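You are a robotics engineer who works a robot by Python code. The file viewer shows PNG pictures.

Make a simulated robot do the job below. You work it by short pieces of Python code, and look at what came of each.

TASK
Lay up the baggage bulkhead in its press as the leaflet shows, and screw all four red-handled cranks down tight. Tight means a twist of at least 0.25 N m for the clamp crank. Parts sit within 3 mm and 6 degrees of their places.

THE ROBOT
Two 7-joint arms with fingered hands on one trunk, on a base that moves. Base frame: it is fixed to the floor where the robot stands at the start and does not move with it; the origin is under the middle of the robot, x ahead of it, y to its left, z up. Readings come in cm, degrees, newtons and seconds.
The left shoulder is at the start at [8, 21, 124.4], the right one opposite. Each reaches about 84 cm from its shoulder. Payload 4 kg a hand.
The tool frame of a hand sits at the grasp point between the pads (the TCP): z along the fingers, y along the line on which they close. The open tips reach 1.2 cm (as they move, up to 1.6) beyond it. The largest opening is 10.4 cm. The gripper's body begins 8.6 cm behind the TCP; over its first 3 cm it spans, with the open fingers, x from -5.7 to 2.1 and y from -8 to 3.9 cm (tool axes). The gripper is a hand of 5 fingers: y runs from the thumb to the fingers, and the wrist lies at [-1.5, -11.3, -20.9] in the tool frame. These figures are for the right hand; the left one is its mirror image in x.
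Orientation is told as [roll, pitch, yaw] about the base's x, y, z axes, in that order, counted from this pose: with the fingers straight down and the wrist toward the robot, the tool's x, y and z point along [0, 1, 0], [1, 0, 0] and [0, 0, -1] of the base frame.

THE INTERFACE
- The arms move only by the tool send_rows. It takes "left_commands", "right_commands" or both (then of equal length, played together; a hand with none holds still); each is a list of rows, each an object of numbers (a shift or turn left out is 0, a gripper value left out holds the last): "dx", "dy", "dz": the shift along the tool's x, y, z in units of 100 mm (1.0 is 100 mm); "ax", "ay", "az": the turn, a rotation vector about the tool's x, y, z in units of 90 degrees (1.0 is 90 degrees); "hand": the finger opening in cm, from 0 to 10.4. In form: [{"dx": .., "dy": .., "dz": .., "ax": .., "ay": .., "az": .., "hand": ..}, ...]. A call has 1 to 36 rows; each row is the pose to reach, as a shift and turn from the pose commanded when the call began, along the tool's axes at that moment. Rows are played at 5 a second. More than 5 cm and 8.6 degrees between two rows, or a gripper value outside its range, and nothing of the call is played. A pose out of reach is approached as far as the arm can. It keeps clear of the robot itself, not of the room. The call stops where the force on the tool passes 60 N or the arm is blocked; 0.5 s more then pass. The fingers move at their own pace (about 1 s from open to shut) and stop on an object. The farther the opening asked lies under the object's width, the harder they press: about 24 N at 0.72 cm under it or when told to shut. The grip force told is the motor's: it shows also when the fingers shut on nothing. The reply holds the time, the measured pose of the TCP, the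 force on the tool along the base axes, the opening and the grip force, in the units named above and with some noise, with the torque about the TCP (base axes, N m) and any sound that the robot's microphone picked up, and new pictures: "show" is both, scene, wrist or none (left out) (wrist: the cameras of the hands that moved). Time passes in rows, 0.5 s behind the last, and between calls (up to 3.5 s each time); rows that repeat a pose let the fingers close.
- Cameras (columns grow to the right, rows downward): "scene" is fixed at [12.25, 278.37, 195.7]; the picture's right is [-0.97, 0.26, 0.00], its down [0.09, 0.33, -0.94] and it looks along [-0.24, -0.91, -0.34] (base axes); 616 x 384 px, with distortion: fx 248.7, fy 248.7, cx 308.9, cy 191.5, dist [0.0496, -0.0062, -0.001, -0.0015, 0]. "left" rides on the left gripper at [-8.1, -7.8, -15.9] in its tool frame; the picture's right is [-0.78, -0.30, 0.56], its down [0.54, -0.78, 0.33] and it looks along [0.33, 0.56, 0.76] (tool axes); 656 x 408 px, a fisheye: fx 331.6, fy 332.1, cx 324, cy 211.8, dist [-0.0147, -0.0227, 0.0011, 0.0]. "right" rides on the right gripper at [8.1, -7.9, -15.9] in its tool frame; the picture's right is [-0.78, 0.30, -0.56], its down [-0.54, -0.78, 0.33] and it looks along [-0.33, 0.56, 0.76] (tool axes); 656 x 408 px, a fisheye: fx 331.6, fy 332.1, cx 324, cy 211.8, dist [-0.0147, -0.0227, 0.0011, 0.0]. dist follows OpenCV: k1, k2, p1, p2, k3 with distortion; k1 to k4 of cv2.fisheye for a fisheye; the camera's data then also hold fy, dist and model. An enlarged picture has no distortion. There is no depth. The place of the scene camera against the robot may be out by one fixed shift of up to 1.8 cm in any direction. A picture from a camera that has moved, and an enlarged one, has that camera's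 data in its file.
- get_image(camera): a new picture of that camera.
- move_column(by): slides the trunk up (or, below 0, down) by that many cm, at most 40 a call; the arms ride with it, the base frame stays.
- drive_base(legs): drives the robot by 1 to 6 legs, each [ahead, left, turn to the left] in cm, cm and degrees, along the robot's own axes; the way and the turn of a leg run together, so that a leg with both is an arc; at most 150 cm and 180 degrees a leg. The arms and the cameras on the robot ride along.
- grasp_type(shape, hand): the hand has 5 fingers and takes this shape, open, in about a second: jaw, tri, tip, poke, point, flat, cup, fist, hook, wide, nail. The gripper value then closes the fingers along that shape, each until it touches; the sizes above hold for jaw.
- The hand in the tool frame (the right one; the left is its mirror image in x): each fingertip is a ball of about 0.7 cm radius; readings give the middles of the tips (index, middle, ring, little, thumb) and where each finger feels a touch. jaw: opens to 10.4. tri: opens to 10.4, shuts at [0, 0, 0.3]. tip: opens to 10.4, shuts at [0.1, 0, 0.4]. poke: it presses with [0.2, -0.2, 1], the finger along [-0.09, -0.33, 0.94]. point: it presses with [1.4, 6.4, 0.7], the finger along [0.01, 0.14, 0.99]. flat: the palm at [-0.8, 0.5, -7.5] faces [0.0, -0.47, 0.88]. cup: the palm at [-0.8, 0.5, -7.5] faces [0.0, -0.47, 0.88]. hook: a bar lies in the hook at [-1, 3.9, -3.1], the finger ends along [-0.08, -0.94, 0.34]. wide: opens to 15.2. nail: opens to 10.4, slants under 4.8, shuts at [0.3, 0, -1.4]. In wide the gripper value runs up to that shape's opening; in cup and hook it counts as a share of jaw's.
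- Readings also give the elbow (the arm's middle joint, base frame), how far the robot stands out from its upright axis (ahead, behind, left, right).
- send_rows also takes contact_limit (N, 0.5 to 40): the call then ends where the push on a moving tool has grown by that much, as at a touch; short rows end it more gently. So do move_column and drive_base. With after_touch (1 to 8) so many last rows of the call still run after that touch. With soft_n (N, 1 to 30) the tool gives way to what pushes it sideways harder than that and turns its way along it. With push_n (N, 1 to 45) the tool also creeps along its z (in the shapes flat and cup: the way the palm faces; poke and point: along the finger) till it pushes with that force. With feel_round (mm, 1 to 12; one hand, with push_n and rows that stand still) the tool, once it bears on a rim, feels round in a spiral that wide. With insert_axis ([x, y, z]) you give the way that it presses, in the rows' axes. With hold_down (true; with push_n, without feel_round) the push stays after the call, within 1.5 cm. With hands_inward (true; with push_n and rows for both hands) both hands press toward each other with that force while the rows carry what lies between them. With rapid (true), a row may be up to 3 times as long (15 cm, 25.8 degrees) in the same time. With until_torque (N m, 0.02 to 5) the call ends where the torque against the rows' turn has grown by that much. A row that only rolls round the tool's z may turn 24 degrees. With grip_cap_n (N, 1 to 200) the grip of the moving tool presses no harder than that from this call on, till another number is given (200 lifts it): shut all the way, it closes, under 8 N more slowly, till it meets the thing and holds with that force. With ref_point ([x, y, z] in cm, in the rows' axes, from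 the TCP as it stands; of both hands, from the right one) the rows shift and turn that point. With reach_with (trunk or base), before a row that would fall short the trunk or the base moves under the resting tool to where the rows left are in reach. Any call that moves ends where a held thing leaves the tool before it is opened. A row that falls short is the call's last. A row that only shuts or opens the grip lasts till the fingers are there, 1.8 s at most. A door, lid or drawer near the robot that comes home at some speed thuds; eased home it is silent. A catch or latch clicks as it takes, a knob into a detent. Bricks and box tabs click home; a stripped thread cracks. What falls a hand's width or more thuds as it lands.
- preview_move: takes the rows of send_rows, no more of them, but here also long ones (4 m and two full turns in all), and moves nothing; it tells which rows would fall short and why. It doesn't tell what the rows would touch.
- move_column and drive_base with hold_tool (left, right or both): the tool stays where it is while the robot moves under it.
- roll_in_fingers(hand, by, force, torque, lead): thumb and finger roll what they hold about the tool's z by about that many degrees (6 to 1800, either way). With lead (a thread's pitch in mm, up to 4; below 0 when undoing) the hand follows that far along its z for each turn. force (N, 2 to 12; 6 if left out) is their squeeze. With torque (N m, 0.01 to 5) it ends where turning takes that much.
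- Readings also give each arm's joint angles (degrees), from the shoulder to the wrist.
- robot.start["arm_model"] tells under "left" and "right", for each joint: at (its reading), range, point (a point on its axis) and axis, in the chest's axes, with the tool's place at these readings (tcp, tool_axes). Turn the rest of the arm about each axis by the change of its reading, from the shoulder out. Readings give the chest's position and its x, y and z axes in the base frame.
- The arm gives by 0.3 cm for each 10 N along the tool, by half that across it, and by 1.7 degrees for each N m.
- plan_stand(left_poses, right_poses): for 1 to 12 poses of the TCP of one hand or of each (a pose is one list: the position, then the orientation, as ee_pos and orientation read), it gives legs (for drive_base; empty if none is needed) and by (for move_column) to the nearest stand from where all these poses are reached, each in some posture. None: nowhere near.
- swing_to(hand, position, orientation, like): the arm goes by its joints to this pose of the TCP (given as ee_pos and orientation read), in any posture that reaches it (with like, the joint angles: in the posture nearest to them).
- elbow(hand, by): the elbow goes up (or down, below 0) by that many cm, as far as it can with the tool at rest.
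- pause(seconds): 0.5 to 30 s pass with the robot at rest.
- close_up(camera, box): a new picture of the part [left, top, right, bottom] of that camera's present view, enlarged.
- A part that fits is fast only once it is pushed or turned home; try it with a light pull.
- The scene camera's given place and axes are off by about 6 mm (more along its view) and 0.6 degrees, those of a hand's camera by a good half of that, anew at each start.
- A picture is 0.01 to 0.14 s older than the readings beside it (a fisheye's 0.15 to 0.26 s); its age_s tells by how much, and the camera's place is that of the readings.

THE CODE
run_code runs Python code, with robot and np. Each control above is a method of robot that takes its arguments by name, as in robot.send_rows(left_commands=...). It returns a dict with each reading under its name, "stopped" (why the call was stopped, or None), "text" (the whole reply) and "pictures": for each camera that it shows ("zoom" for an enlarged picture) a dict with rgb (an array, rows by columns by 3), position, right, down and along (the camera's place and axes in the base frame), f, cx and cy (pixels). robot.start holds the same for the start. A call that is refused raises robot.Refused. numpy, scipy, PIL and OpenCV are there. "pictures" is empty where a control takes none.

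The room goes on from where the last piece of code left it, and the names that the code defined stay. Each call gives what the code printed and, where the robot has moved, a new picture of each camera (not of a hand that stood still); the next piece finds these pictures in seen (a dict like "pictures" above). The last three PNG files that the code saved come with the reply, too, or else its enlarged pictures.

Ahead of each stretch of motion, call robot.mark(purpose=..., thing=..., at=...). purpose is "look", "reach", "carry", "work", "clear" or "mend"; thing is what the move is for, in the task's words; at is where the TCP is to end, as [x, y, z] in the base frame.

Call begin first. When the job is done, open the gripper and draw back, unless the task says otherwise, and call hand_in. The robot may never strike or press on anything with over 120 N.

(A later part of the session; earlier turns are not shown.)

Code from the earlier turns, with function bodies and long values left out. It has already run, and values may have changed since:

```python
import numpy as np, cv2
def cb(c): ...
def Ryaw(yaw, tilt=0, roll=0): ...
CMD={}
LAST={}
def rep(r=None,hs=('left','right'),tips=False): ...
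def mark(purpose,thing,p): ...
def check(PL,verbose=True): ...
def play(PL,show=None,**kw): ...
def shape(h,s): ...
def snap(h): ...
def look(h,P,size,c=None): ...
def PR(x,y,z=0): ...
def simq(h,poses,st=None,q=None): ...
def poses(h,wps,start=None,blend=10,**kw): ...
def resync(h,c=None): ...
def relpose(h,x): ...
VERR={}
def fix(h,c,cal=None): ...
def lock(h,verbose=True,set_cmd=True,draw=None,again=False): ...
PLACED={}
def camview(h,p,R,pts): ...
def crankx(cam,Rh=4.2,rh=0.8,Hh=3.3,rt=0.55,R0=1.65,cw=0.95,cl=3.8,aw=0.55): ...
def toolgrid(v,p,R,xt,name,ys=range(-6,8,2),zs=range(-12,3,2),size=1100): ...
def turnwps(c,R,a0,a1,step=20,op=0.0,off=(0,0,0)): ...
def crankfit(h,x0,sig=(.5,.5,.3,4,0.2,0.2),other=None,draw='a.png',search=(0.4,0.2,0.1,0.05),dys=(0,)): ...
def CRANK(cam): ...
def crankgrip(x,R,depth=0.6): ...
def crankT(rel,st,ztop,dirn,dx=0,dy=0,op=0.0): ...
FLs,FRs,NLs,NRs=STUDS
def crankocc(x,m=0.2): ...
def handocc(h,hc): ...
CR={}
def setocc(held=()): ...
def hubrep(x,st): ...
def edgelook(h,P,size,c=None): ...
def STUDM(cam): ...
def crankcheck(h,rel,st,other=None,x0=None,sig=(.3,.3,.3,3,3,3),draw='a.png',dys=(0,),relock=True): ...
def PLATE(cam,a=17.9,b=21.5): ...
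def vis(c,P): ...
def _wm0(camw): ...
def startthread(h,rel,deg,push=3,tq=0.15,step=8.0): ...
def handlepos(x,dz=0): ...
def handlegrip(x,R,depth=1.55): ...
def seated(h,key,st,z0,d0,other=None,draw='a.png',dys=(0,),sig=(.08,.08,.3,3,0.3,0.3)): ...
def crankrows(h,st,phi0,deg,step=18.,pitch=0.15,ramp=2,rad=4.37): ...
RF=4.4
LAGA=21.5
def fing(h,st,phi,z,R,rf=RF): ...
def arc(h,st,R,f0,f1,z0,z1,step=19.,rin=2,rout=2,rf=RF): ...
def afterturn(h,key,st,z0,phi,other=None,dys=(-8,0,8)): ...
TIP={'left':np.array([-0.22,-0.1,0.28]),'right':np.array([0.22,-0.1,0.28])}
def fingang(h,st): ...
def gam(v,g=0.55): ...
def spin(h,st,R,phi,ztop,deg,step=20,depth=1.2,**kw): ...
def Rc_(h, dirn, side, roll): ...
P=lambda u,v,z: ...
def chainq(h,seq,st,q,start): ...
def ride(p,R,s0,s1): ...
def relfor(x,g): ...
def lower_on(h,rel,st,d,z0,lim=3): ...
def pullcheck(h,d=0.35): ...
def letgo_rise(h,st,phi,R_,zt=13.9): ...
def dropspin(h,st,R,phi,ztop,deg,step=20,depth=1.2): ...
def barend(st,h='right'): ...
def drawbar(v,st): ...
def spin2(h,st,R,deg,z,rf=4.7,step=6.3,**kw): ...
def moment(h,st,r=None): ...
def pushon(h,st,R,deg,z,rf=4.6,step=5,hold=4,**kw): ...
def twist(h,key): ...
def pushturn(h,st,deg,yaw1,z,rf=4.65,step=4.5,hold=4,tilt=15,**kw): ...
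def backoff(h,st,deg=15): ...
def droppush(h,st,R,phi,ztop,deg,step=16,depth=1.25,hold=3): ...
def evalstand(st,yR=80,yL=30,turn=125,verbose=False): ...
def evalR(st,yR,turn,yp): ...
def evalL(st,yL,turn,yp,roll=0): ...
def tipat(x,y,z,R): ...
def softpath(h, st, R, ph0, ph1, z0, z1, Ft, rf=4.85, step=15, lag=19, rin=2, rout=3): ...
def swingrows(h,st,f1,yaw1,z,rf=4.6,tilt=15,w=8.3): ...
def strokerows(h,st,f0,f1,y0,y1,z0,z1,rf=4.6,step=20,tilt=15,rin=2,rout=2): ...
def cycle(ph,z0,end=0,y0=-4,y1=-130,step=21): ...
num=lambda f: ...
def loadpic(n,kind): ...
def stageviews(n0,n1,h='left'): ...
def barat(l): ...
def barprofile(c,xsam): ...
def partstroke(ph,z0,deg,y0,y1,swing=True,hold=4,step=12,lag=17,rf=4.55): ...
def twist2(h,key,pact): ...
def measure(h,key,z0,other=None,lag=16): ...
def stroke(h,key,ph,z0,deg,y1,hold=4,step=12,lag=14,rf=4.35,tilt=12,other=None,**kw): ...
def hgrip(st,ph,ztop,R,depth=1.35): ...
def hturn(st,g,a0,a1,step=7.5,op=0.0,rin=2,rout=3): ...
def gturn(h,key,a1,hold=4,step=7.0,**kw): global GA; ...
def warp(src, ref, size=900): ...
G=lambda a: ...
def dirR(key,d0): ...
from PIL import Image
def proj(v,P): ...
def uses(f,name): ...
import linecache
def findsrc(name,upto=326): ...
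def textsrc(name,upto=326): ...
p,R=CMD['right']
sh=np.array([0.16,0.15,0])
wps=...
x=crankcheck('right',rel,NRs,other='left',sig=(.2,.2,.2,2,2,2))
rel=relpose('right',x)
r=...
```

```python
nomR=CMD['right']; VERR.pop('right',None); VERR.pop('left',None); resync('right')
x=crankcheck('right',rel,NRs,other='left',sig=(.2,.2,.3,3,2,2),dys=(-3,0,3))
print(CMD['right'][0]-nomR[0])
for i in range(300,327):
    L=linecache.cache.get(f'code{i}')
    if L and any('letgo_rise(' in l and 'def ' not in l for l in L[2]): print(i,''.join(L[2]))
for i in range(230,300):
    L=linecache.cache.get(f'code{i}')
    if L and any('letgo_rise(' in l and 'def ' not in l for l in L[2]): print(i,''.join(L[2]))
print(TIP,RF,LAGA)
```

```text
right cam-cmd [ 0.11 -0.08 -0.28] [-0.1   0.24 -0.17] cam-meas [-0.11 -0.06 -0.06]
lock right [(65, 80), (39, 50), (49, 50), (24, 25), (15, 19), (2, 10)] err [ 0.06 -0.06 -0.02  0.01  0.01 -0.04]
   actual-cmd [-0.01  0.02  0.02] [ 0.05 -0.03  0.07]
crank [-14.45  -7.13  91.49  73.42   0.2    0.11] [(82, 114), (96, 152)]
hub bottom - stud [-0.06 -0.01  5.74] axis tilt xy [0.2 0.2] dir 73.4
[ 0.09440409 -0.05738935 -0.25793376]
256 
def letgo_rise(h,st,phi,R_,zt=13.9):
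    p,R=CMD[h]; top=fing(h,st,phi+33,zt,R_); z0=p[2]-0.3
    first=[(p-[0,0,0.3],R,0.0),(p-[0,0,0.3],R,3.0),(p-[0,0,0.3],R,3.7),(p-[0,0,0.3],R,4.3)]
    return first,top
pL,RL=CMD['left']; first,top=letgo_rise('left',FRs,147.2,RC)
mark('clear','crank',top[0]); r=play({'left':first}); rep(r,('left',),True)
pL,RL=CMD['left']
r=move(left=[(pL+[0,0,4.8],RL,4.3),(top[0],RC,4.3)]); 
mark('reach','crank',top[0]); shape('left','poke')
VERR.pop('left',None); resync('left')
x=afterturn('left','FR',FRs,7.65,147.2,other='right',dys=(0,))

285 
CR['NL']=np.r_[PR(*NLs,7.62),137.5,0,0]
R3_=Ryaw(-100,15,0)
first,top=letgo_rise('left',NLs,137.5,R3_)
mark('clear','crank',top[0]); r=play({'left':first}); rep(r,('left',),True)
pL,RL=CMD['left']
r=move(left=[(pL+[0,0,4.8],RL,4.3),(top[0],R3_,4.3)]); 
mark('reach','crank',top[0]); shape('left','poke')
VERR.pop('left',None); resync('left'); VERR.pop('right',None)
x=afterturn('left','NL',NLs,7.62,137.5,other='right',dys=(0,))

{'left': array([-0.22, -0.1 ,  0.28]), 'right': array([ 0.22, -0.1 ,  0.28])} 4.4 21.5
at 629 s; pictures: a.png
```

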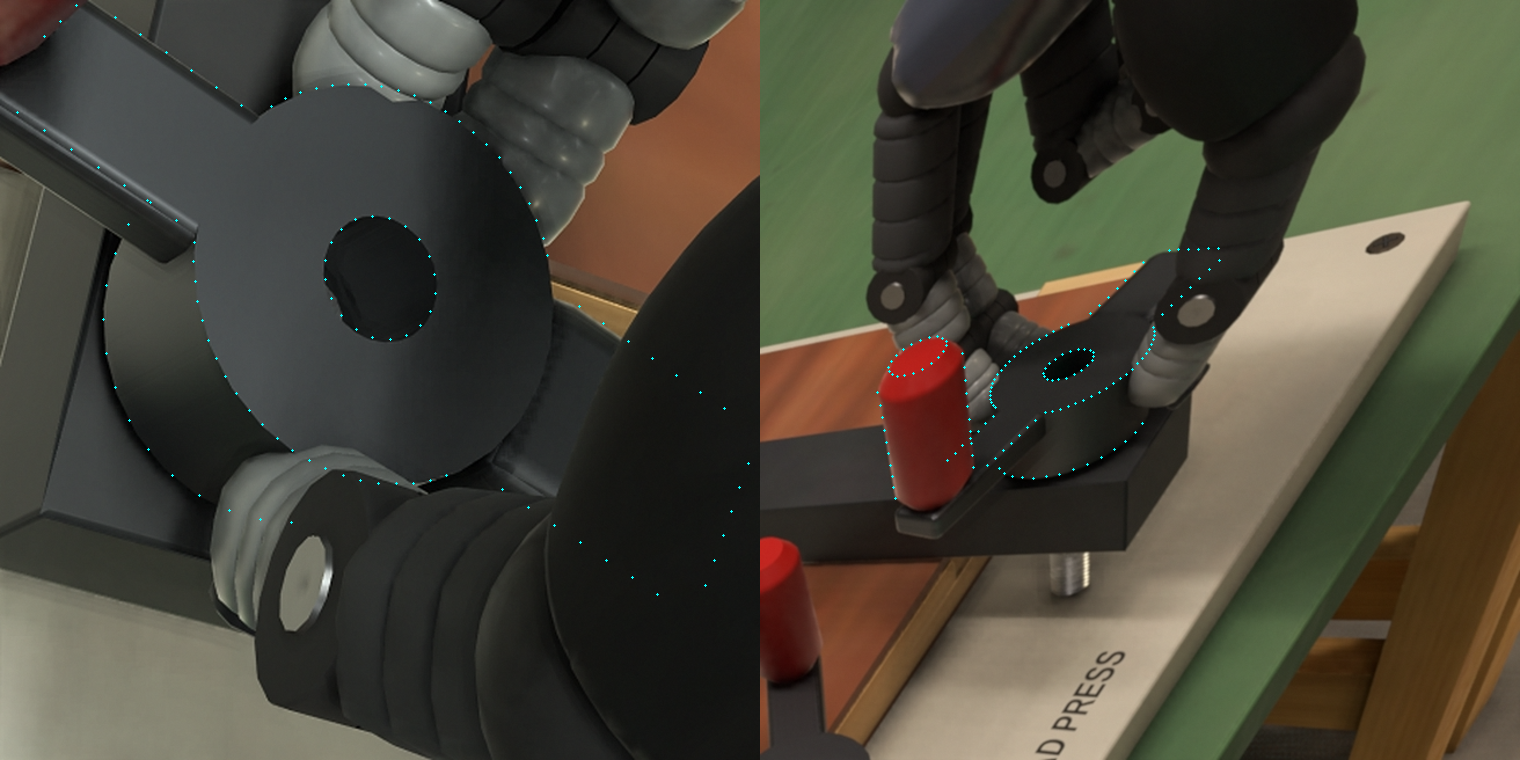

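```python
CMD['right']=(nomR[0]+[-0.01,0.02,0.02],nomR[1])
import re
for i in range(255,322):
    L=linecache.cache.get(f'code{i}')
    if not L: continue
    out=[];skip=False
    for l in L[2]:
        if l.startswith('def '): skip=True; out.append(l.split('(')[0]+'\n'); continue
        if skip and (l.startswith(' ') or not l.strip()): continue
        skip=False
        if l.strip(): out.append(l[:230].rstrip()+'\n')
    print('#',i); print(''.join(out),end='')
```

```text
ke(-93.5,7.22,200,-33,-122,swing=False,step=14,lag=17,rf=4.3)
# 303
f0=fingang('left',NLs)[0]
for y1,tl in ((-122,15),(-122,10),(-105,15),(-105,11),(-135,11)):
    r2=strokerows('left',NLs,f0,-93.5-200+17,-33,y1,9.92,9.85,rf=4.3,step=14,rout=3,tilt=tl); s=simq('left',r2); print(y1,tl,check({'left':r2},verbose=False),s[:,3].min().round(),s[:,10].round(),s[:,2].round()[::3])
print([k for k in LAST if 'allow' in k], LAST["left joints allow a turn about the tool's z of"])
# 304
def stroke
x=stroke('left','NL',-93.5,7.22,200,-122,step=14,other='right')
# 305
x=stroke('left','NL',76.2,7.15,50,-134,step=7,lag=16,rf=4.4,other='right')
# 306
def twist2
twist2('left','NL',CMD['left'][0])
ACT=CMD['left']; CMD['left']=(np.array([-10.2,9.45,93.85]),Ryaw(-134,11,0)); print(fingang('left',NLs))
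for y0 in (40,30,20):
  for tl in (15,20):
    r1=swingrows('left',NLs,38.7+30,y0,9.85,rf=4.4,tilt=tl); s=simq('left',r1); r2=strokerows('left',NLs,68.7,-45,y0,-15,9.85,9.8,rf=4.4,step=10,tilt=tl); s2=simq('left',r2,q=np.radians(s[-1,5:]))
    print(y0,tl,len(r1),s[:,3].min().round(),s2[:,3].min().round(),s[:,2].min().round(),s[-1].round())
# 307
Rn=CMD['left'][1]
pre=[fing('left',NLs,48,9.85,Rn,5.2)+(0.0,),fing('left',NLs,60,9.85,Rz(4)@Rn,5.0)+(0.0,)]
old=CMD['left']; CMD['left']=pre[-1][:2]; r1=swingrows('left',NLs,38.7+31,18,9.85,rf=4.45,tilt=15); CMD['left']=old
rows=pre+r1; s=simq('left',rows); print(len(rows),s[:,3].min().round()); assert s[:,3].min()>8 and check({'left':rows})
mark('mend','crank',rows[-1][0]); r=play({'left':rows}); rep(r,('left',),True)
VERR.pop('left',None); VERR.pop('right',None); resync('left')
x=afterturn('left','NL',NLs,7.13,38.7,other='right',dys=(0,)); print(np.round(fingang('left',NLs),2))
# 308
def measure
def stroke
x=stroke('left','NL',40,7.12,112,-12,step=9,rf=4.35,tilt=14)
# 309
CR['NL'][3]=-15
x=afterturn('left','NL',NLs,7.14,-15,other='right',dys=(-10,-5,0,5,10)); phN=x[3]; CR['NL'][2]=83.75+7.14
def hgrip
def hturn
pL,RL=CMD['left']
for y0,tl in ((10,5),(10,0),(18,8)):
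    g=hgrip(NLs,phN,7.14,Ryaw(y0,tl,0)); ps=poses('left',[(pL+[0,0,4],RL,0),up_(g,4,3),up_(g,0,3)],start=CMD['left'],blend=2); s=simq('left',ps)
    s2=simq('left',hturn(NLs,g,0,-150),q=np.radians(s[-1,5:])); print(y0,tl,s[:,3].min().round(),s2[:,3].min().round(),s2[:,10].round()[::2],s2[:,2].min().round())
# 310
g=hgrip(NLs,phN,7.14,Ryaw(10,3,0)); pL,RL=CMD['left']
mark('mend','crank',g[0]); r=move(left=[(pL+[0,0,3.6],RL,0.0),up_(g,4.2,0.0)],blend=2)
shape('left','tri'); OPEN['left']=10.4
VERR.pop('left',None); resync('left'); x=afterturn('left','NL',NLs,7.14,phN,dys=(0,)); phN=x[3]
g=hgrip(NLs,phN,7.14,Ryaw(10,3,0))
mark('reach','crank',g[0]); r=move(left=[up_(g,3.0,5.0),up_(g,1.2,3.6),up_(g,0,3.0)],v=1.5,blend=1)
VERR.pop('left',None); resync('left'); x=afterturn('left','NL',NLs,7.14,phN,other='right',dys=(0,)); print(tipsrel('left',x))
# 311
mark('work','crank',CMD['left'][0]); close('left',24)
GH=CMD['left']; GA=0.0
def gturn
CR['NL']=np.r_[PR(*NLs,7.14),-8.5,0,0]
x=gturn('left','NL',-70)
# 312
import cv2
Pc=PR(13.5,6.8,4.0)
cands=[]
for n in range(3024,3090):
    if os.path.exists(D+f'{n}_zoom.json'):
        d=cb(loadpic(n,'zoom'))
        if d['position'][1]<-30 and inview(d,PR(16.5,5.1,2.7),5) and inview(d,PR(11,5.1,2.7),5): cands.append((n,round(d['f'])))
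print(cands)
new=cb(robot.close_up(camera='right',box=[int(v) for v in (lambda uv:(uv[0]-32,uv[1]-32,uv[0]+32,uv[1]+32))(proj(snap('right'),Pc))])['pictures']['zoom'])
def warp
ims=[warp(cb(loadpic(n,'zoom')),None,750) for n,f_ in sorted(cands,key=lambda t:-t[1])[:3]]+[warp(new,None,750)]
print(sorted(cands,key=lambda t:-t[1])[:3])
G=lambda a:(255*(a/255.)**0.55).astype(np.uint8)
Image.fromarray(np.vstack([np.hstack([G(ims[0]),G(ims[1])]),np.hstack([G(ims[2]),G(ims[3])])])).save('a.png')
# 313
for f in ('printed.txt',):
    p='/workdir/runs/start0/'+f; print(f,os.path.getsize(p)); print(open(p).read()[:300])
print([k for k,v in globals().items() if isinstance(v,dict) and 'left_force' in v or isinstance(v,dict) and 'right_force' in v])
for k,v in list(globals().items()):
    if isinstance(v,dict) and ('right_force' in v) and 'time' in v: print(k,v['time'],v.get('left_force'),v.get('right_force'))
# 314
v=look('right',PR(*NLs,7.5),5); best=[]
for d in (-62,-56,-50):
    xx=fitpose([v],CRANK,np.r_[PR(*NLs,7.1),d,0,0],(.1,.1,.2,3,.3,.3),search=(0.3,0.15,0.08,0.05),verbose=False); best.append((FIT['inl'][0][0],xx))
best.sort(key=lambda t:-t[0]); phN=best[0][1][3]; print([(b[0],b[1][3].round(1)) for b in best]); overlay([v],[(CRANK,best[0][1])],'b.png')
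aU=phN+8.5-2
r1=hturn(NLs,GH,GA,aU,step=7,rin=1,rout=1); pe,Re,_=r1[-1]
r1+=[(pe,Re,2.0),(pe,Re,3.2)]
y0=ypr(Re)[0]; n=11; k=np.minimum(1,np.minimum((np.arange(n)+1)/2,(n-np.arange(n))/2)); sp=np.cumsum(k)/k.sum()
r2=[hgrip(NLs,phN,7.1,Ryaw(y0+(18-y0)*t,3+2*t,0),depth=1.5)+(3.2,) for t in sp]
rows=r1+r2; s=simq('left',rows); print(len(rows),s[:,3].min().round()); assert s[:,3].min()>8 and check({'left':rows})
mark('reach','crank',rows[-1][0]); r=play({'left':rows}); rep(r,('left',),True)
VERR.pop('left',None); resync('left'); x=afterturn('left','NL',NLs,7.1,phN,dys=(-4,0,4)); print(tipsrel('left',x))
# 315
mark('work','crank',CMD['left'][0]); close('left',24)
GH=CMD['left']; GA=0.0; CR['NL']=np.r_[PR(*NLs,7.1),-58.3,0,0]
def dirR
x=gturn('left','NL',-28,step=4.5); d=dirR('NL',-73)
# 316
import inspect
for n in ['hturn','hgrip','gturn','move','plan','play','check','up_','mark','resync','lock','crankT','crankcheck','relpose','lower_on','startthread','pullcheck','letgo_rise','shape']:
    try:
        print(inspect.getsource(globals()[n]))
    except Exception as e:
        print(n,'ERR',e)
# 317
for n in ['move','plan','play','check','up_','mark','resync','shape','simq','rep','chain','grab','close']:
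    f=globals()[n]; print(n,inspect.signature(f))
for n in ['dropspin','spin','afterturn','seated','fing','arc','fingang','backoff','swingrows','strokerows','stroke','measure','twist','twist2','dirR','tipsrel','droppush']:
    try:
        print(inspect.getsource(globals()[n]))
    except Exception as e:
        print(n,'ERR',e)
print(GH,GA,CMD['left'],OPEN)
print(CR)
# 318
from PIL import Image
for cam in ['left','right','scene']:
    r=robot.get_image(camera=cam)
    Image.fromarray(r['pictures'][cam]['rgb']).save(f'now_{cam}.png')
print(r['text'])
# 319
print({k:v for k,v in LAST.items() if k.startswith('left')})
hc=PR(*NLs,0)+4.37*np.array([np.cos(np.radians(-58)),np.sin(np.radians(-58)),0]); print('handle',hc.round(2))
nom=CMD['left']; VERR.pop('left',None); resync('left'); act=CMD['left']; CMD['left']=nom
T=np.array(LAST['left_fingertips']); print((T@act[1].T+act[0]).round(2)); print(act[0].round(2),np.round(ypr(act[1]),1), nom[0].round(2),np.round(ypr(nom[1]),1))
z=robot.close_up(camera='right',box=[320,0,460,90]); Image.fromarray(z['pictures']['zoom']['rgb']).save('a.png')
z=robot.close_up(camera='left',box=[260,190,420,330]); Image.fromarray(z['pictures']['zoom']['rgb']).save('b.png')
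# 320
p,R=CMD['left']
un=[(p+[0.05,0.4,0.08],R,0.0),(p+[0.1,0.7,0.55],R,0.0),(p+[0.1,0.8,1.6],R,0.0),(p+[0.1,1.0,3.2],R,0.0)]
saveL=CMD['left']; CMD['left']=un[-1][:2]
VERR.pop('right',None); oldR=CMD['right']; print(oldR[0].round(2),np.round(ypr(oldR[1]),1))
yR=100
T=crankT(rel4,NRs,10.3,yR+88.5); print('hover',T[0].round(2),np.round(ypr(T[1]),1))
PL=plan(left=[(np.array([-13.9,5.0,99.5]),Ryaw(-14,5,0),1.0),(np.array([-14,23,98.]),Ryaw(-30,8,0),5.0)],right=[(oldR[0]+[1.5,10,1.8],Ryaw(88,0,-3),0.0),T],ramp=3)
CMD['left']=saveL
print({h:len(v) for h,v in PL.items()})
nL=len(PL['left']);
rowsL=un+PL['left']; rowsR=[(oldR[0],oldR[1],0.0)]*6+PL['right']; rowsL+= [rowsL[-1]]*2
for h,rows in (('left',rowsL),('right',rowsR)):
    s=simq(h,rows); print(h,len(rows)); print(np.c_[np.array([r[0] for r in rows]),s].round(1))
print(check({'left':rowsL,'right':rowsR}))
# 321
mark('clear','crank',un[-1][0]); r=play({'left':un}); rep(r,('left',),True)
print(LAST['left_force'],LAST['left_touch'])
at 629 s; pictures: none, as the robot has not moved
```

```python
PH=73.4
pL,RL=CMD['left']
for y0 in (-20,0,15):
    R_=Ryaw(y0,15,0); top=fing('left',NRs,PH+33,13.9,R_)
    ps=poses('left',[(top[0],R_,0)],start=CMD['left'],blend=2); s=simq('left',ps)
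    r1=arc('left',NRs,R_,PH+33,PH+21.5-1130,10.4,9.95,step=20); s1=simq('left',r1,q=np.radians(s[-1,5:]))
    r2=strokerows('left',NRs,45,45-330,y0,-115,9.9,9.8,rf=4.35,step=12,tilt=12); s2=simq('left',r2,q=np.radians(s1[-1,5:]))
    print(y0,s[:,3].min().round(),s1[:,3].min().round(),s1[:,4].max().round(2),s1[:,2].min().round(),s1[-1].round(),'|',s2[:,3].min().round(),s2[:,4].max().round(2),s2[:,2].min().round(),s2[-1].round())
    print(s2[::3,3].round())
first,_=letgo_rise('right',NRs,PH,Ryaw(0,0,0)); pR,RR=first[-1][:2]
for yy in (60,80):
    ps=first+poses('right',[(pR+[0,0,4.8],RR,4.3),(np.array([-16,-16,98.]),Ryaw(20,0,0),4.3),(np.array([-17.9,-31,96.]),Ryaw(yy,0,0),4.3)],start=(pR,RR),blend=3); s=simq('right',ps); print(yy,len(ps),s[:,3].min().round(),s[-1].round())
print(textsrc('poses')[1], textsrc('camview')[1])
```

```text
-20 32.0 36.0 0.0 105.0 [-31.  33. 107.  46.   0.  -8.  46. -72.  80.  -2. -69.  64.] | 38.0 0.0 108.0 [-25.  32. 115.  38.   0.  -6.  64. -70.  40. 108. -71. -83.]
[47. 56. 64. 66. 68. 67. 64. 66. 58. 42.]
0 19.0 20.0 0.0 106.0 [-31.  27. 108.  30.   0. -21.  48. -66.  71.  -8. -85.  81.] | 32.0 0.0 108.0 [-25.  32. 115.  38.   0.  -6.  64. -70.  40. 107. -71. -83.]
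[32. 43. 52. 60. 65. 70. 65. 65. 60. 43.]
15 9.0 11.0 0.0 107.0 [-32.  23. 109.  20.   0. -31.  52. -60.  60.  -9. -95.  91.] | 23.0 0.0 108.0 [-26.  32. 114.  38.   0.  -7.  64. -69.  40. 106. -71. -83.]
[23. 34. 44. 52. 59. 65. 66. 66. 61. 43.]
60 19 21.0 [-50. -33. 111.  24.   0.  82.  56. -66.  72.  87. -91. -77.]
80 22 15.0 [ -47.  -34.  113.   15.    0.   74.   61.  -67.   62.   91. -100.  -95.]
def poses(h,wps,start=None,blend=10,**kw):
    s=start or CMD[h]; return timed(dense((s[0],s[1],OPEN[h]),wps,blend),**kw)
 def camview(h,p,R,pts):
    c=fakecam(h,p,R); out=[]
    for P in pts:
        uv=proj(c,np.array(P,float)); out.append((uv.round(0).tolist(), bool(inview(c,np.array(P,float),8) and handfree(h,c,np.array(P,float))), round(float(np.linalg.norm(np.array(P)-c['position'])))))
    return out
at 629 s; pictures: none, as the robot has not moved
```

```python
for yy in (55,65,75):
    print(yy,camview('right',np.array([-17.9,-30,96.]),Ryaw(yy,0,0),[PR(*NRs,7),PR(-18.6,-6.8,11),PR(-10,-6.8,11),PR(*NLs,7),PR(*FRs,7)]))
CR['NR']=np.r_[PR(*NRs,7.65),PH,0,0]
mark('clear','crank',np.array([-17.9,-30,96.])); r=play({'right':first}); rep(r,('right',),True)
```

```text
55 [([276.0, 54.0], True, 36), ([255.0, 17.0], True, 32), ([331.0, 40.0], True, 35), ([265.0, -14.0], False, 46), ([438.0, 107.0], True, 54)]
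65 [([309.0, 68.0], True, 37), ([293.0, 28.0], True, 33), ([363.0, 61.0], True, 37), ([306.0, 4.0], False, 48), ([462.0, 143.0], True, 54)]
75 [([339.0, 87.0], True, 38), ([327.0, 45.0], True, 34), ([392.0, 85.0], True, 38), ([345.0, 27.0], True, 49), ([482.0, 181.0], False, 55)]
  > left_mean force: [0.04, 0.18, -0.06]
  > right_mean force: [-0.21, 0.06, 0.06]
  > right joints allow a turn about the tool's z of: [60.0, -220.0]
t 631.1 stand [-60.19  12.49   0.   128.14]
right p [-14.14  -7.38  91.03] ypr [-10.1  -0.5   5.3] | meas-cmd [ 0.18 -0.01 -0.13] [-0.3  0.3  0.1]
    F [ 0.4 -0.1  0.2] T [-0.02  0.    0.01] open 4.31 grip 0.0 tri elbow [-52. -18.  99.] q [ 74.  18. -85. 110.   6. -76.  29.]
    tips [[0.96, 2.9, 0.42], [-0.83, 2.81, 0.43], [-2.45, -0.78, -5.69], [-3.58, -0.77, -6.21], [0.03, -2.91, 0.32]]
at 631 s; pictures: scene, right
```

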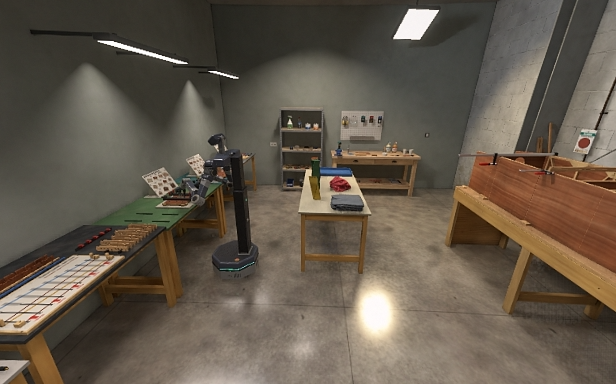

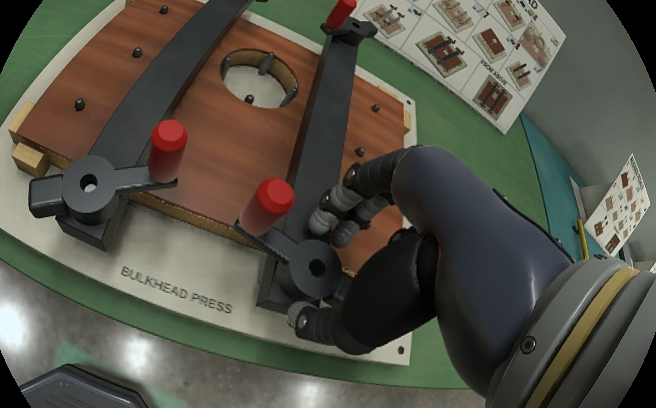

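```python
RN=Ryaw(-5,15,0); top=fing('left',NRs,PH+33,13.9,RN)
mark('reach','crank',top[0]); shape('left','poke')
VERR.pop('left',None); VERR.pop('right',None); resync('left'); resync('right')
pR,RR=CMD['right']; pL,RL=CMD['left']
rowsR=poses('right',[(pR+[0,0,5.0],RR,4.3),(np.array([-15.5,-17,98.]),Ryaw(18,0,2),4.3),(np.array([-17.9,-32,96.]),Ryaw(68,0,0),4.3)],blend=3)
rowsL=poses('left',[(np.array([-15,8,100.]),Ryaw(-17,11,0),0.0),(top[0],RN,0.0)],blend=6)
n=max(len(rowsR),len(rowsL)+8); rowsL=[(pL,RL,0.0)]*(n-len(rowsL))+[(a,b,0.0) for a,b,c in rowsL]; rowsR=rowsR+[rowsR[-1]]*(n-len(rowsR))
print(n,[round(float(np.linalg.norm(a[0]-b[0]))) for a,b in zip(rowsL,rowsR)]); print(np.array([a[0] for a in rowsR]).round(1)[:8].tolist())
PL={'left':rowsL,'right':rowsR}
print(simq('left',rowsL)[:,3].min(),simq('right',rowsR)[:,3].min(),check(PL))
```

```text
t 632.7 stand [-60.19  12.49   0.   128.14]
left p [-14.18  23.12  97.9 ] ypr [-29.8   8.   -0.3] | meas-cmd [-0.06  0.23 -0.11] [-0.1 -0.1 -0. ]
    F [ 0.4  0.1 -0.4] T [0.02 0.01 0.05] open 0.01 grip 0.1 poke elbow [-45.  51. 106.] q [ 62.  41. -88. 115.  34. -66.  14.]
    tips [[-0.17, 0.58, 0.52], [0.95, -0.36, -4.21], [2.49, -0.66, -4.85], [3.78, -0.92, -5.57], [-1.07, 0.14, -3.92]]
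left cam-cmd [ 0.07 -0.04 -0.09] [-0.05 -0.13 -0.02] cam-meas [ 0.13 -0.28  0.02]
right cam-cmd [ 0.16 -0.02 -0.05] [-0.31  0.25  0.18] cam-meas [-0.01 -0.    0.08]
20 [31, 31, 33, 35, 37, 40, 42, 44, 45, 46, 45, 45, 43, 41, 37, 34, 31, 30, 30, 29]
[[-14.2, -7.4, 92.4], [-14.2, -7.6, 94.8], [-14.5, -9.9, 96.6], [-14.8, -12.2, 97.1], [-15.2, -14.6, 97.5], [-15.5, -16.9, 97.8], [-15.8, -19.1, 97.7], [-16.2, -21.2, 97.4]]
22.25413299935522 19.338807759161643 True
at 633 s; pictures: scene, left
```

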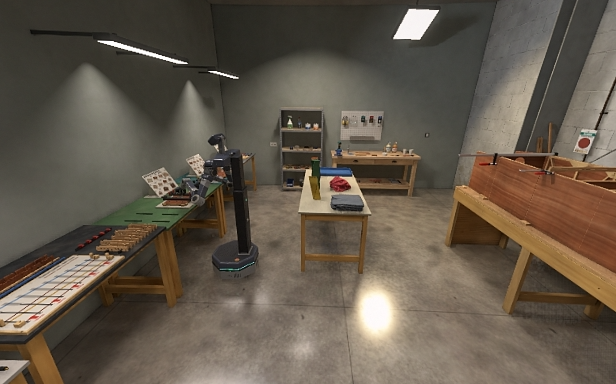

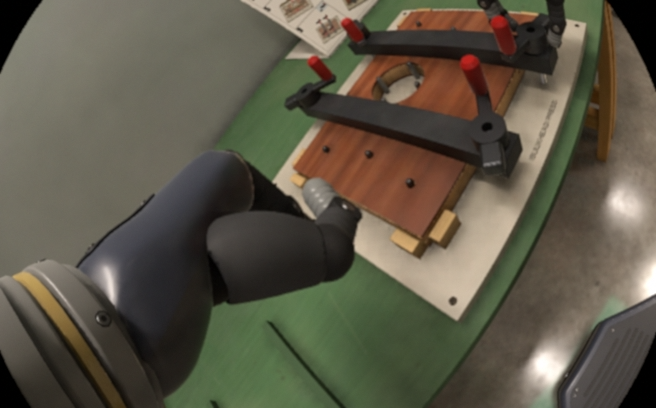

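```python
mark('reach','crank',top[0]); r=play(PL); rep(r,('left','right'),True)
VERR.pop('left',None); VERR.pop('right',None); resync('left'); resync('right')
x=afterturn('left','NR',NRs,7.65,PH,other='right',dys=(-3,0,3)); print(fingang('left',NRs))
```

```text
> left joints allow a turn about the tool's z of: [230.0, -50.0]
  > right joints allow a turn about the tool's z of: [160.0, -100.0]
t 637.7 stand [-60.19  12.49   0.   128.31]
left p [-15.65  -2.54  97.97] ypr [-5.3 15.   0.2] | meas-cmd [-0.06  0.15  0.02] [ 0.2 -0.  -0.2]
    F [-0.2 -0.1  0.5] T [ 0.02  0.03 -0.01] open 0.01 grip 0.1 poke elbow [-32.  29. 107.] q [-15.  46. -68.  88.  -8. -93.  75.]
    tips [[-0.23, -0.07, 0.28], [0.86, -0.43, -4.7], [2.53, -0.86, -5.52], [3.69, -0.98, -6.22], [-0.59, -0.35, -4.12]]
right p [-17.92 -31.97  95.81] ypr [67.9  0.1 -0.2] | meas-cmd [-0.02  0.03 -0.19] [ 0.  -0.2 -0.1]
    F [-0.2 -0.6 -0.4] T [ 0.01  0.   -0.01] open 4.36 grip 0.0 tri elbow [-49. -33. 112.] q [ 78.  58. -64.  67.  87. -96. -85.]
    tips [[0.96, 2.9, 0.42], [-0.88, 2.86, 0.41], [-2.5, -0.65, -5.63], [-3.58, -0.77, -6.21], [0.03, -2.91, 0.32]]
left cam-cmd [-0.04  0.06 -0.1 ] [ 0.21  0.06 -0.07] cam-meas [ 0.01 -0.09 -0.12]
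right cam-cmd [-0.05 -0.02 -0.16] [-0.1  -0.3  -0.14] cam-meas [-0.03 -0.05  0.03]
lock left [(76, 80), (78, 105), (17, 23), (17, 28), (19, 26), (15, 16)] err [ 0.02 -0.03  0.13 -0.   -0.04 -0.06]
   actual-cmd [-0.01 -0.02  0.07] [ 0.12  0.   -0.07]
crank [-14.37  -7.11  91.39  73.79  -0.23   0.13] [(91, 127), (110, 152)]
hub bottom - stud [0.02 0.03 5.63] axis tilt xy [ 0.1 -0.3] dir 73.8
(np.float64(106.96175031864009), np.float64(4.455829392623829), np.float64(13.868333543096426))
at 638 s; pictures: scene, right, left, a.png
```

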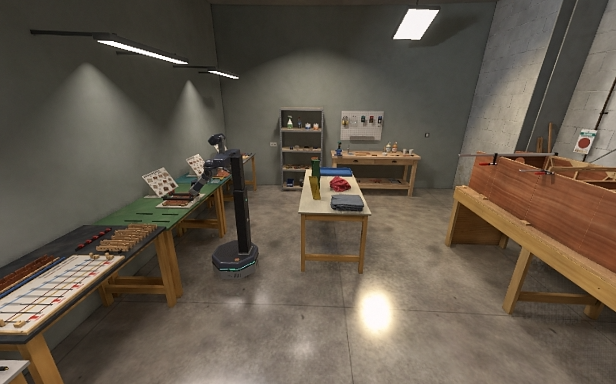

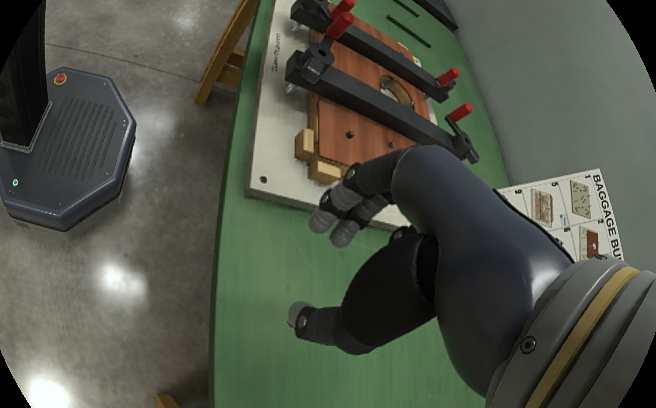

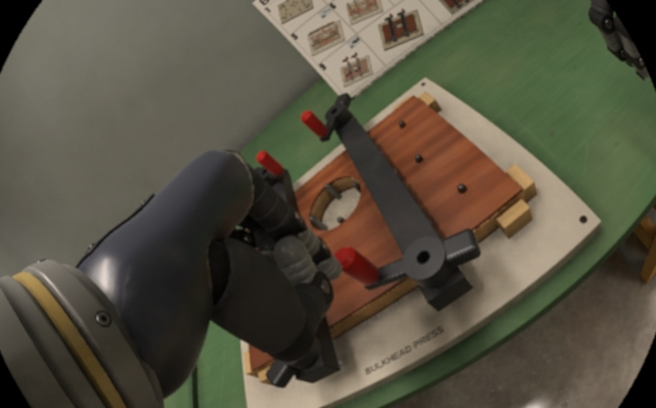

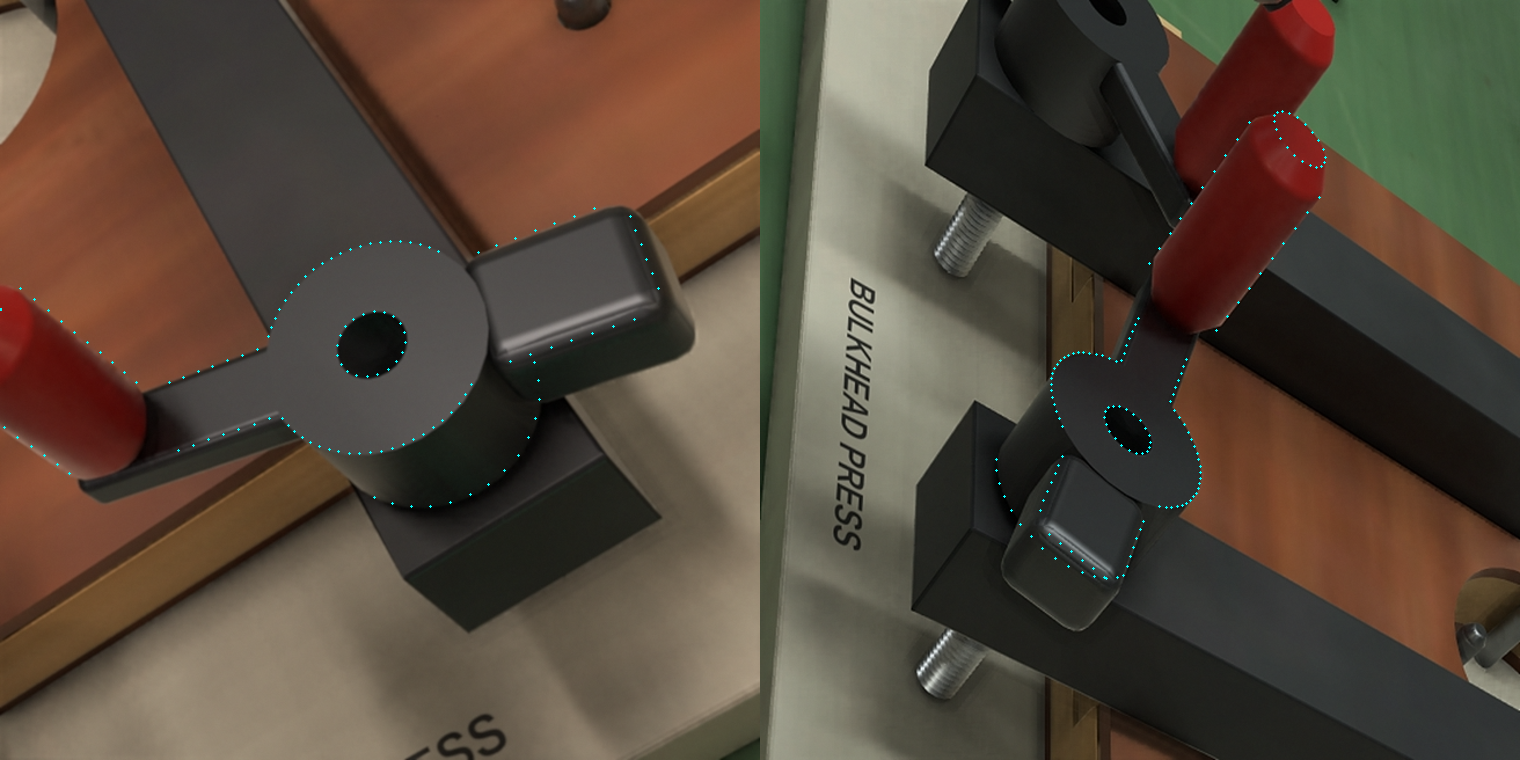

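```python
r=dropspin('left',NRs,RN,73.8,7.63,600)
VERR.pop('right',None)
x=afterturn('left','NR',NRs,7.38,73.8-600+720,other='right'); print(fingang('left',NRs))
```

```text
36
  > left_touch: [[0.26, -0.47, 0.18], -, -, -, -]
  > left joints allow a turn about the tool's z of: [170.0, -80.0]
t 645.4 stand [-60.19  12.49   0.   127.99]
left p [-17.76  -9.39  94.3 ] ypr [-5.1 15.  -0.4] | meas-cmd [0.18 0.06 0.07] [-0.4  0.  -0.2]
    F [ 0.8 -0.4 -0.1] T [ 0.01 -0.02 -0.01] open 0.01 grip 0.1 poke elbow [-32.  24. 108.] q [-30.  49. -67.  72.  -7. -89.  85.]
    tips [[-0.17, -0.12, 0.31], [0.86, -0.43, -4.7], [2.53, -0.86, -5.52], [3.69, -0.98, -6.22], [-0.59, -0.35, -4.12]]
lock left [(67, 67), (91, 102), (33, 33), (16, 16), (11, 11), (9, 10)] err [-0.02  0.07  0.05 -0.13 -0.04 -0.11]
   actual-cmd [ 0.08 -0.02  0.1 ] [-0.17  0.07 -0.21]
crank [-14.42  -7.11  91.14 196.4    0.05   0.03] [(28, 152), (97, 152)]
hub bottom - stud [-0.03  0.02  5.39] axis tilt xy [-0.1  0. ] dir 196.4
(np.float64(-143.86471741913135), np.float64(4.347922241864249), np.float64(10.278537225987932))
at 645 s; pictures: scene, left, a.png
```

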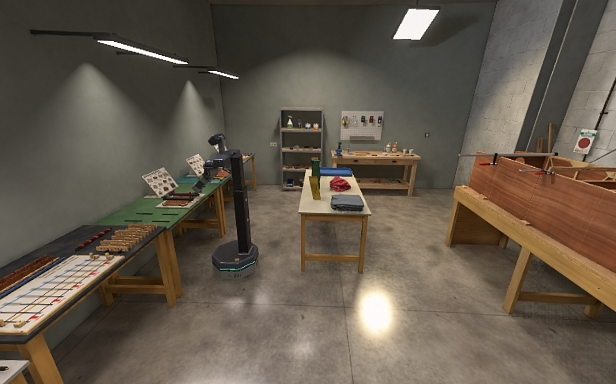

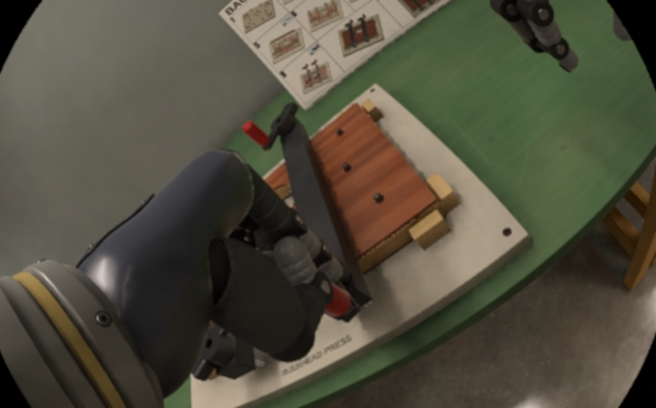

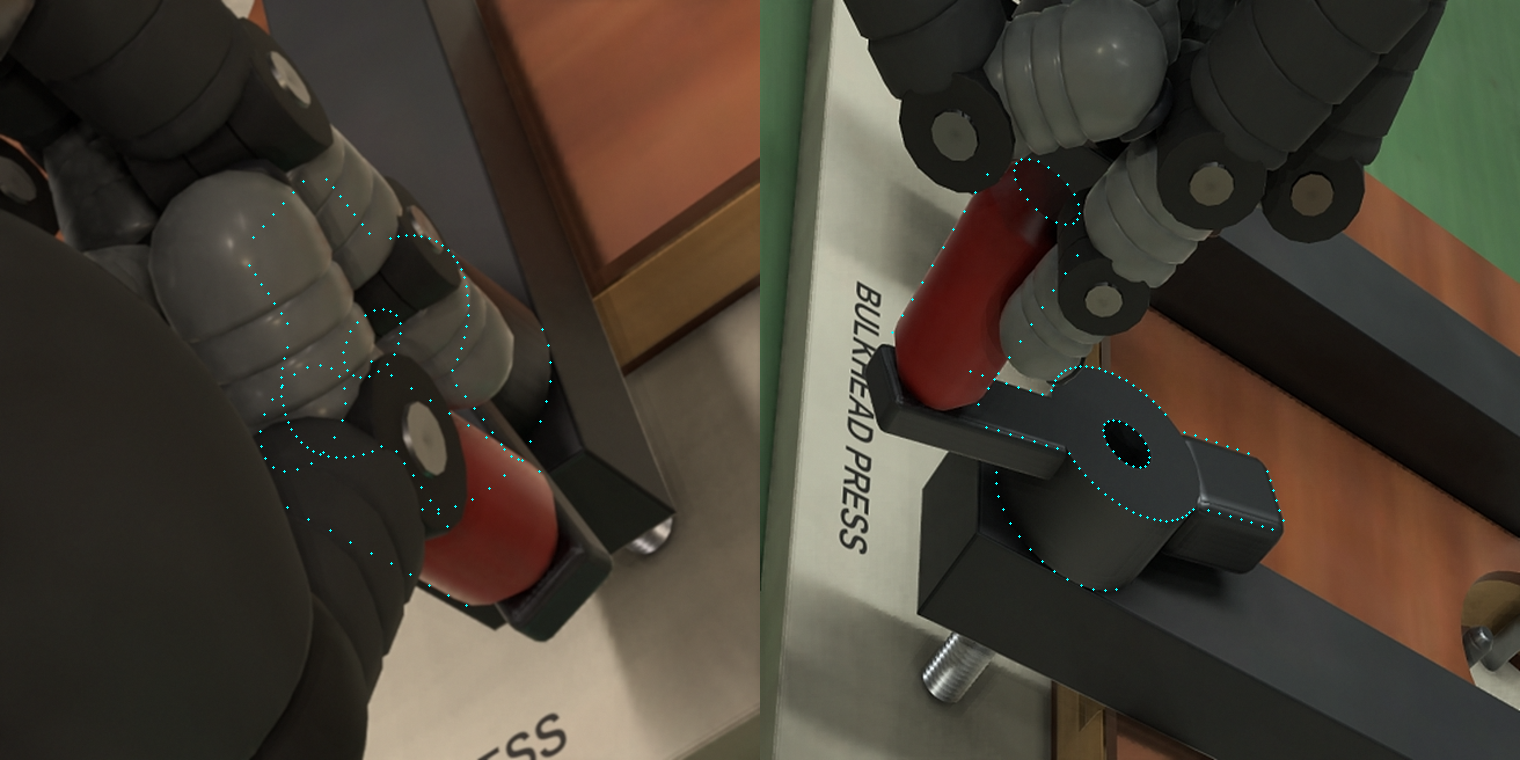

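```python
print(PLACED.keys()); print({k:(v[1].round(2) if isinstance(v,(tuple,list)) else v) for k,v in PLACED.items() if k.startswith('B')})
print(textsrc('drawbar')[1]); print(textsrc('barprofile')[1])
lock('right',verbose=True)
va=look('right',PR(-13.5,-7.5,3.2),4.0); vb=look('right',PR(-13.5,6.0,3.2),4.0)
G=lambda a:(255*(a/255.)**0.6).astype(np.uint8)
Image.fromarray(np.hstack([G(va['rgb']),G(vb['rgb'])])).save('b.png')
```

```text
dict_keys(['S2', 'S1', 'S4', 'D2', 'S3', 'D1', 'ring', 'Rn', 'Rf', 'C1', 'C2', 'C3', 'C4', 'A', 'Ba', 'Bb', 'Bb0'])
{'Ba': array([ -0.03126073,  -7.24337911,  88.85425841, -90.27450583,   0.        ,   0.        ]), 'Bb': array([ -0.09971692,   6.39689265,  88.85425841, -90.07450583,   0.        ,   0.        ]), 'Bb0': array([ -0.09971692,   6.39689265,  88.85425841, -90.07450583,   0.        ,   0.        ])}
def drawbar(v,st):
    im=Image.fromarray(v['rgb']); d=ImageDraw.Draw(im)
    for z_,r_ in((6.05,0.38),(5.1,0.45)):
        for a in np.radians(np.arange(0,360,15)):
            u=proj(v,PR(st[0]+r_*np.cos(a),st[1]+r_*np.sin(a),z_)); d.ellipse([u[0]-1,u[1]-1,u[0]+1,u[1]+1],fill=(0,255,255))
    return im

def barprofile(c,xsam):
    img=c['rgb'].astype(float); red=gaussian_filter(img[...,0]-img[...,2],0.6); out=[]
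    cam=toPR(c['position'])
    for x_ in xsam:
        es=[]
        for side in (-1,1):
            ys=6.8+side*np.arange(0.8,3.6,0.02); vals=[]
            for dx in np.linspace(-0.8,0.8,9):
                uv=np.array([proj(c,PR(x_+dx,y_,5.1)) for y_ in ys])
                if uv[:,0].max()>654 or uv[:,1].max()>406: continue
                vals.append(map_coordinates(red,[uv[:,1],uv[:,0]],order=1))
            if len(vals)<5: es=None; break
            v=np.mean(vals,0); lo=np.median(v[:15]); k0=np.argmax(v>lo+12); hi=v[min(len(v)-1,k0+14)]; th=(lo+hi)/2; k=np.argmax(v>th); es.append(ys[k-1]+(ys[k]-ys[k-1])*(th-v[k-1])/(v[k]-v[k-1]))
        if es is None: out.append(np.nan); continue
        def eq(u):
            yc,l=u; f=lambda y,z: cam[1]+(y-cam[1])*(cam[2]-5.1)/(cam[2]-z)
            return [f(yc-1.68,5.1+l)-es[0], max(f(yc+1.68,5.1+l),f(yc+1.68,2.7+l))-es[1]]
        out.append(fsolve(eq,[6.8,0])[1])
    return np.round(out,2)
at 645 s; pictures: b.png
```

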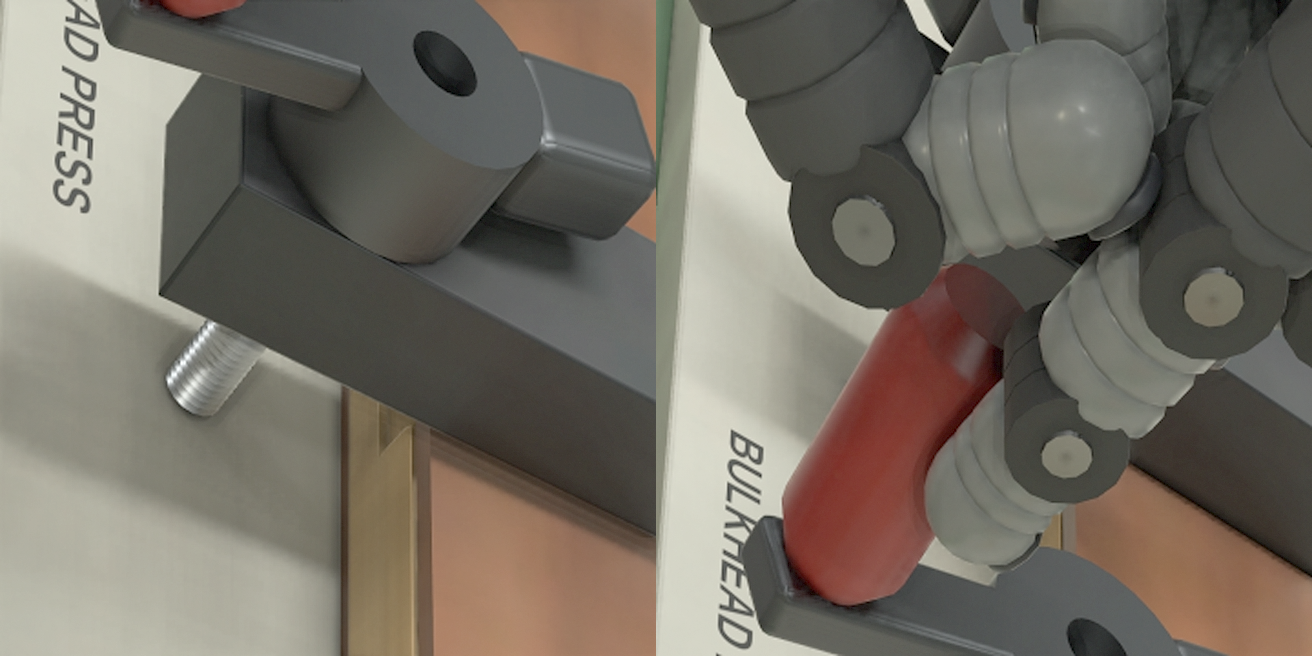

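```python
REFV={}
def barshot(tag):
    c=snap('right'); uv=proj(fix('right',c),PR(-14.5,-8.3,3.5)) if 'box' not in REFV else None
    if uv is not None: REFV['box']=[int(uv[0]-36),int(uv[1]-36),int(uv[0]+36),int(uv[1]+36)]
    REFV[tag]=cb(robot.close_up(camera='right',box=REFV['box'])['pictures']['zoom']); return REFV[tag]
barshot(707); Image.fromarray(REFV[707]['rgb']).save('b.png')
f0=196.4+((fingang('left',NRs)[0]-196.4+180)%360-180)
rows=arc('left',NRs,RN,f0,196.4-571+20,7.39+2.8,7.39+2.8-0.238,step=20,rin=2,rout=3,rf=4.38); rows+=[rows[-1]]*4
s=simq('left',rows); print(len(rows),s[:,3].min().round()); assert len(rows)<=36 and s[:,3].min()>8 and check({'left':rows})
mark('work','crank',rows[-1][0]); r=play({'left':rows}); rep(r,('left',),True)
x=measure('left','NR',7.15,other='right',lag=19)
```

```text
35 23.0
  > left_mean force: [0.64, 0.94, -0.02]
  > left_touch: [[-1.07, 0.25, -0.48], -, -, -, -]
  > right_mean force: [0.1, 0.06, -0.14]
  > left joints allow a turn about the tool's z of: [150.0, -70.0]
t 652.7 stand [-60.19  12.49   0.   128.19]
left p [-10.1   -6.37  94.04] ypr [-4.6 15.  -0.2] | meas-cmd [-0.11  0.13  0.04] [-0.2  0.   0.3]
    F [ 0.2 -0.   0.7] T [ 0.04  0.   -0.01] open 0.01 grip 0.0 poke elbow [-30.  26. 109.] q [-22.  51. -67.  67.  -5. -80.  79.]
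    tips [[-0.19, -0.04, 0.29], [0.86, -0.43, -4.7], [2.53, -0.86, -5.52], [3.69, -0.98, -6.22], [-0.59, -0.35, -4.12]]
left cam-cmd [-0.1   0.11  0.05] [-0.09  0.21  0.3 ] cam-meas [ 0.01 -0.02  0.02]
lock left [(58, 60), (84, 94), (26, 32), (12, 15), (20, 20), (9, 9)] err [ 0.01 -0.04 -0.01  0.03  0.05 -0.03]
   actual-cmd [-0.03  0.01 -0.01] [ 0.02 -0.04  0.03]
crank [-14.37  -7.13  90.91 -14.06   0.23   0.28] [(96, 144), (119, 152)]
hub bottom - stud [0.01 0.01 5.16] axis tilt xy [ 0.2 -0.3] dir -14.1
finger actual [7.12 4.26 9.99]
F bench [ 0.33  1.09 -0.02] handle -14.1 twist 0.049 (at handle centre 0.05 )
twist by wrench 0.034 F [ 0.3  1.1 -0. ]
cmd drift [-0.16  0.05  0.04]
at 654 s; pictures: scene, left, b.png, a.png
```

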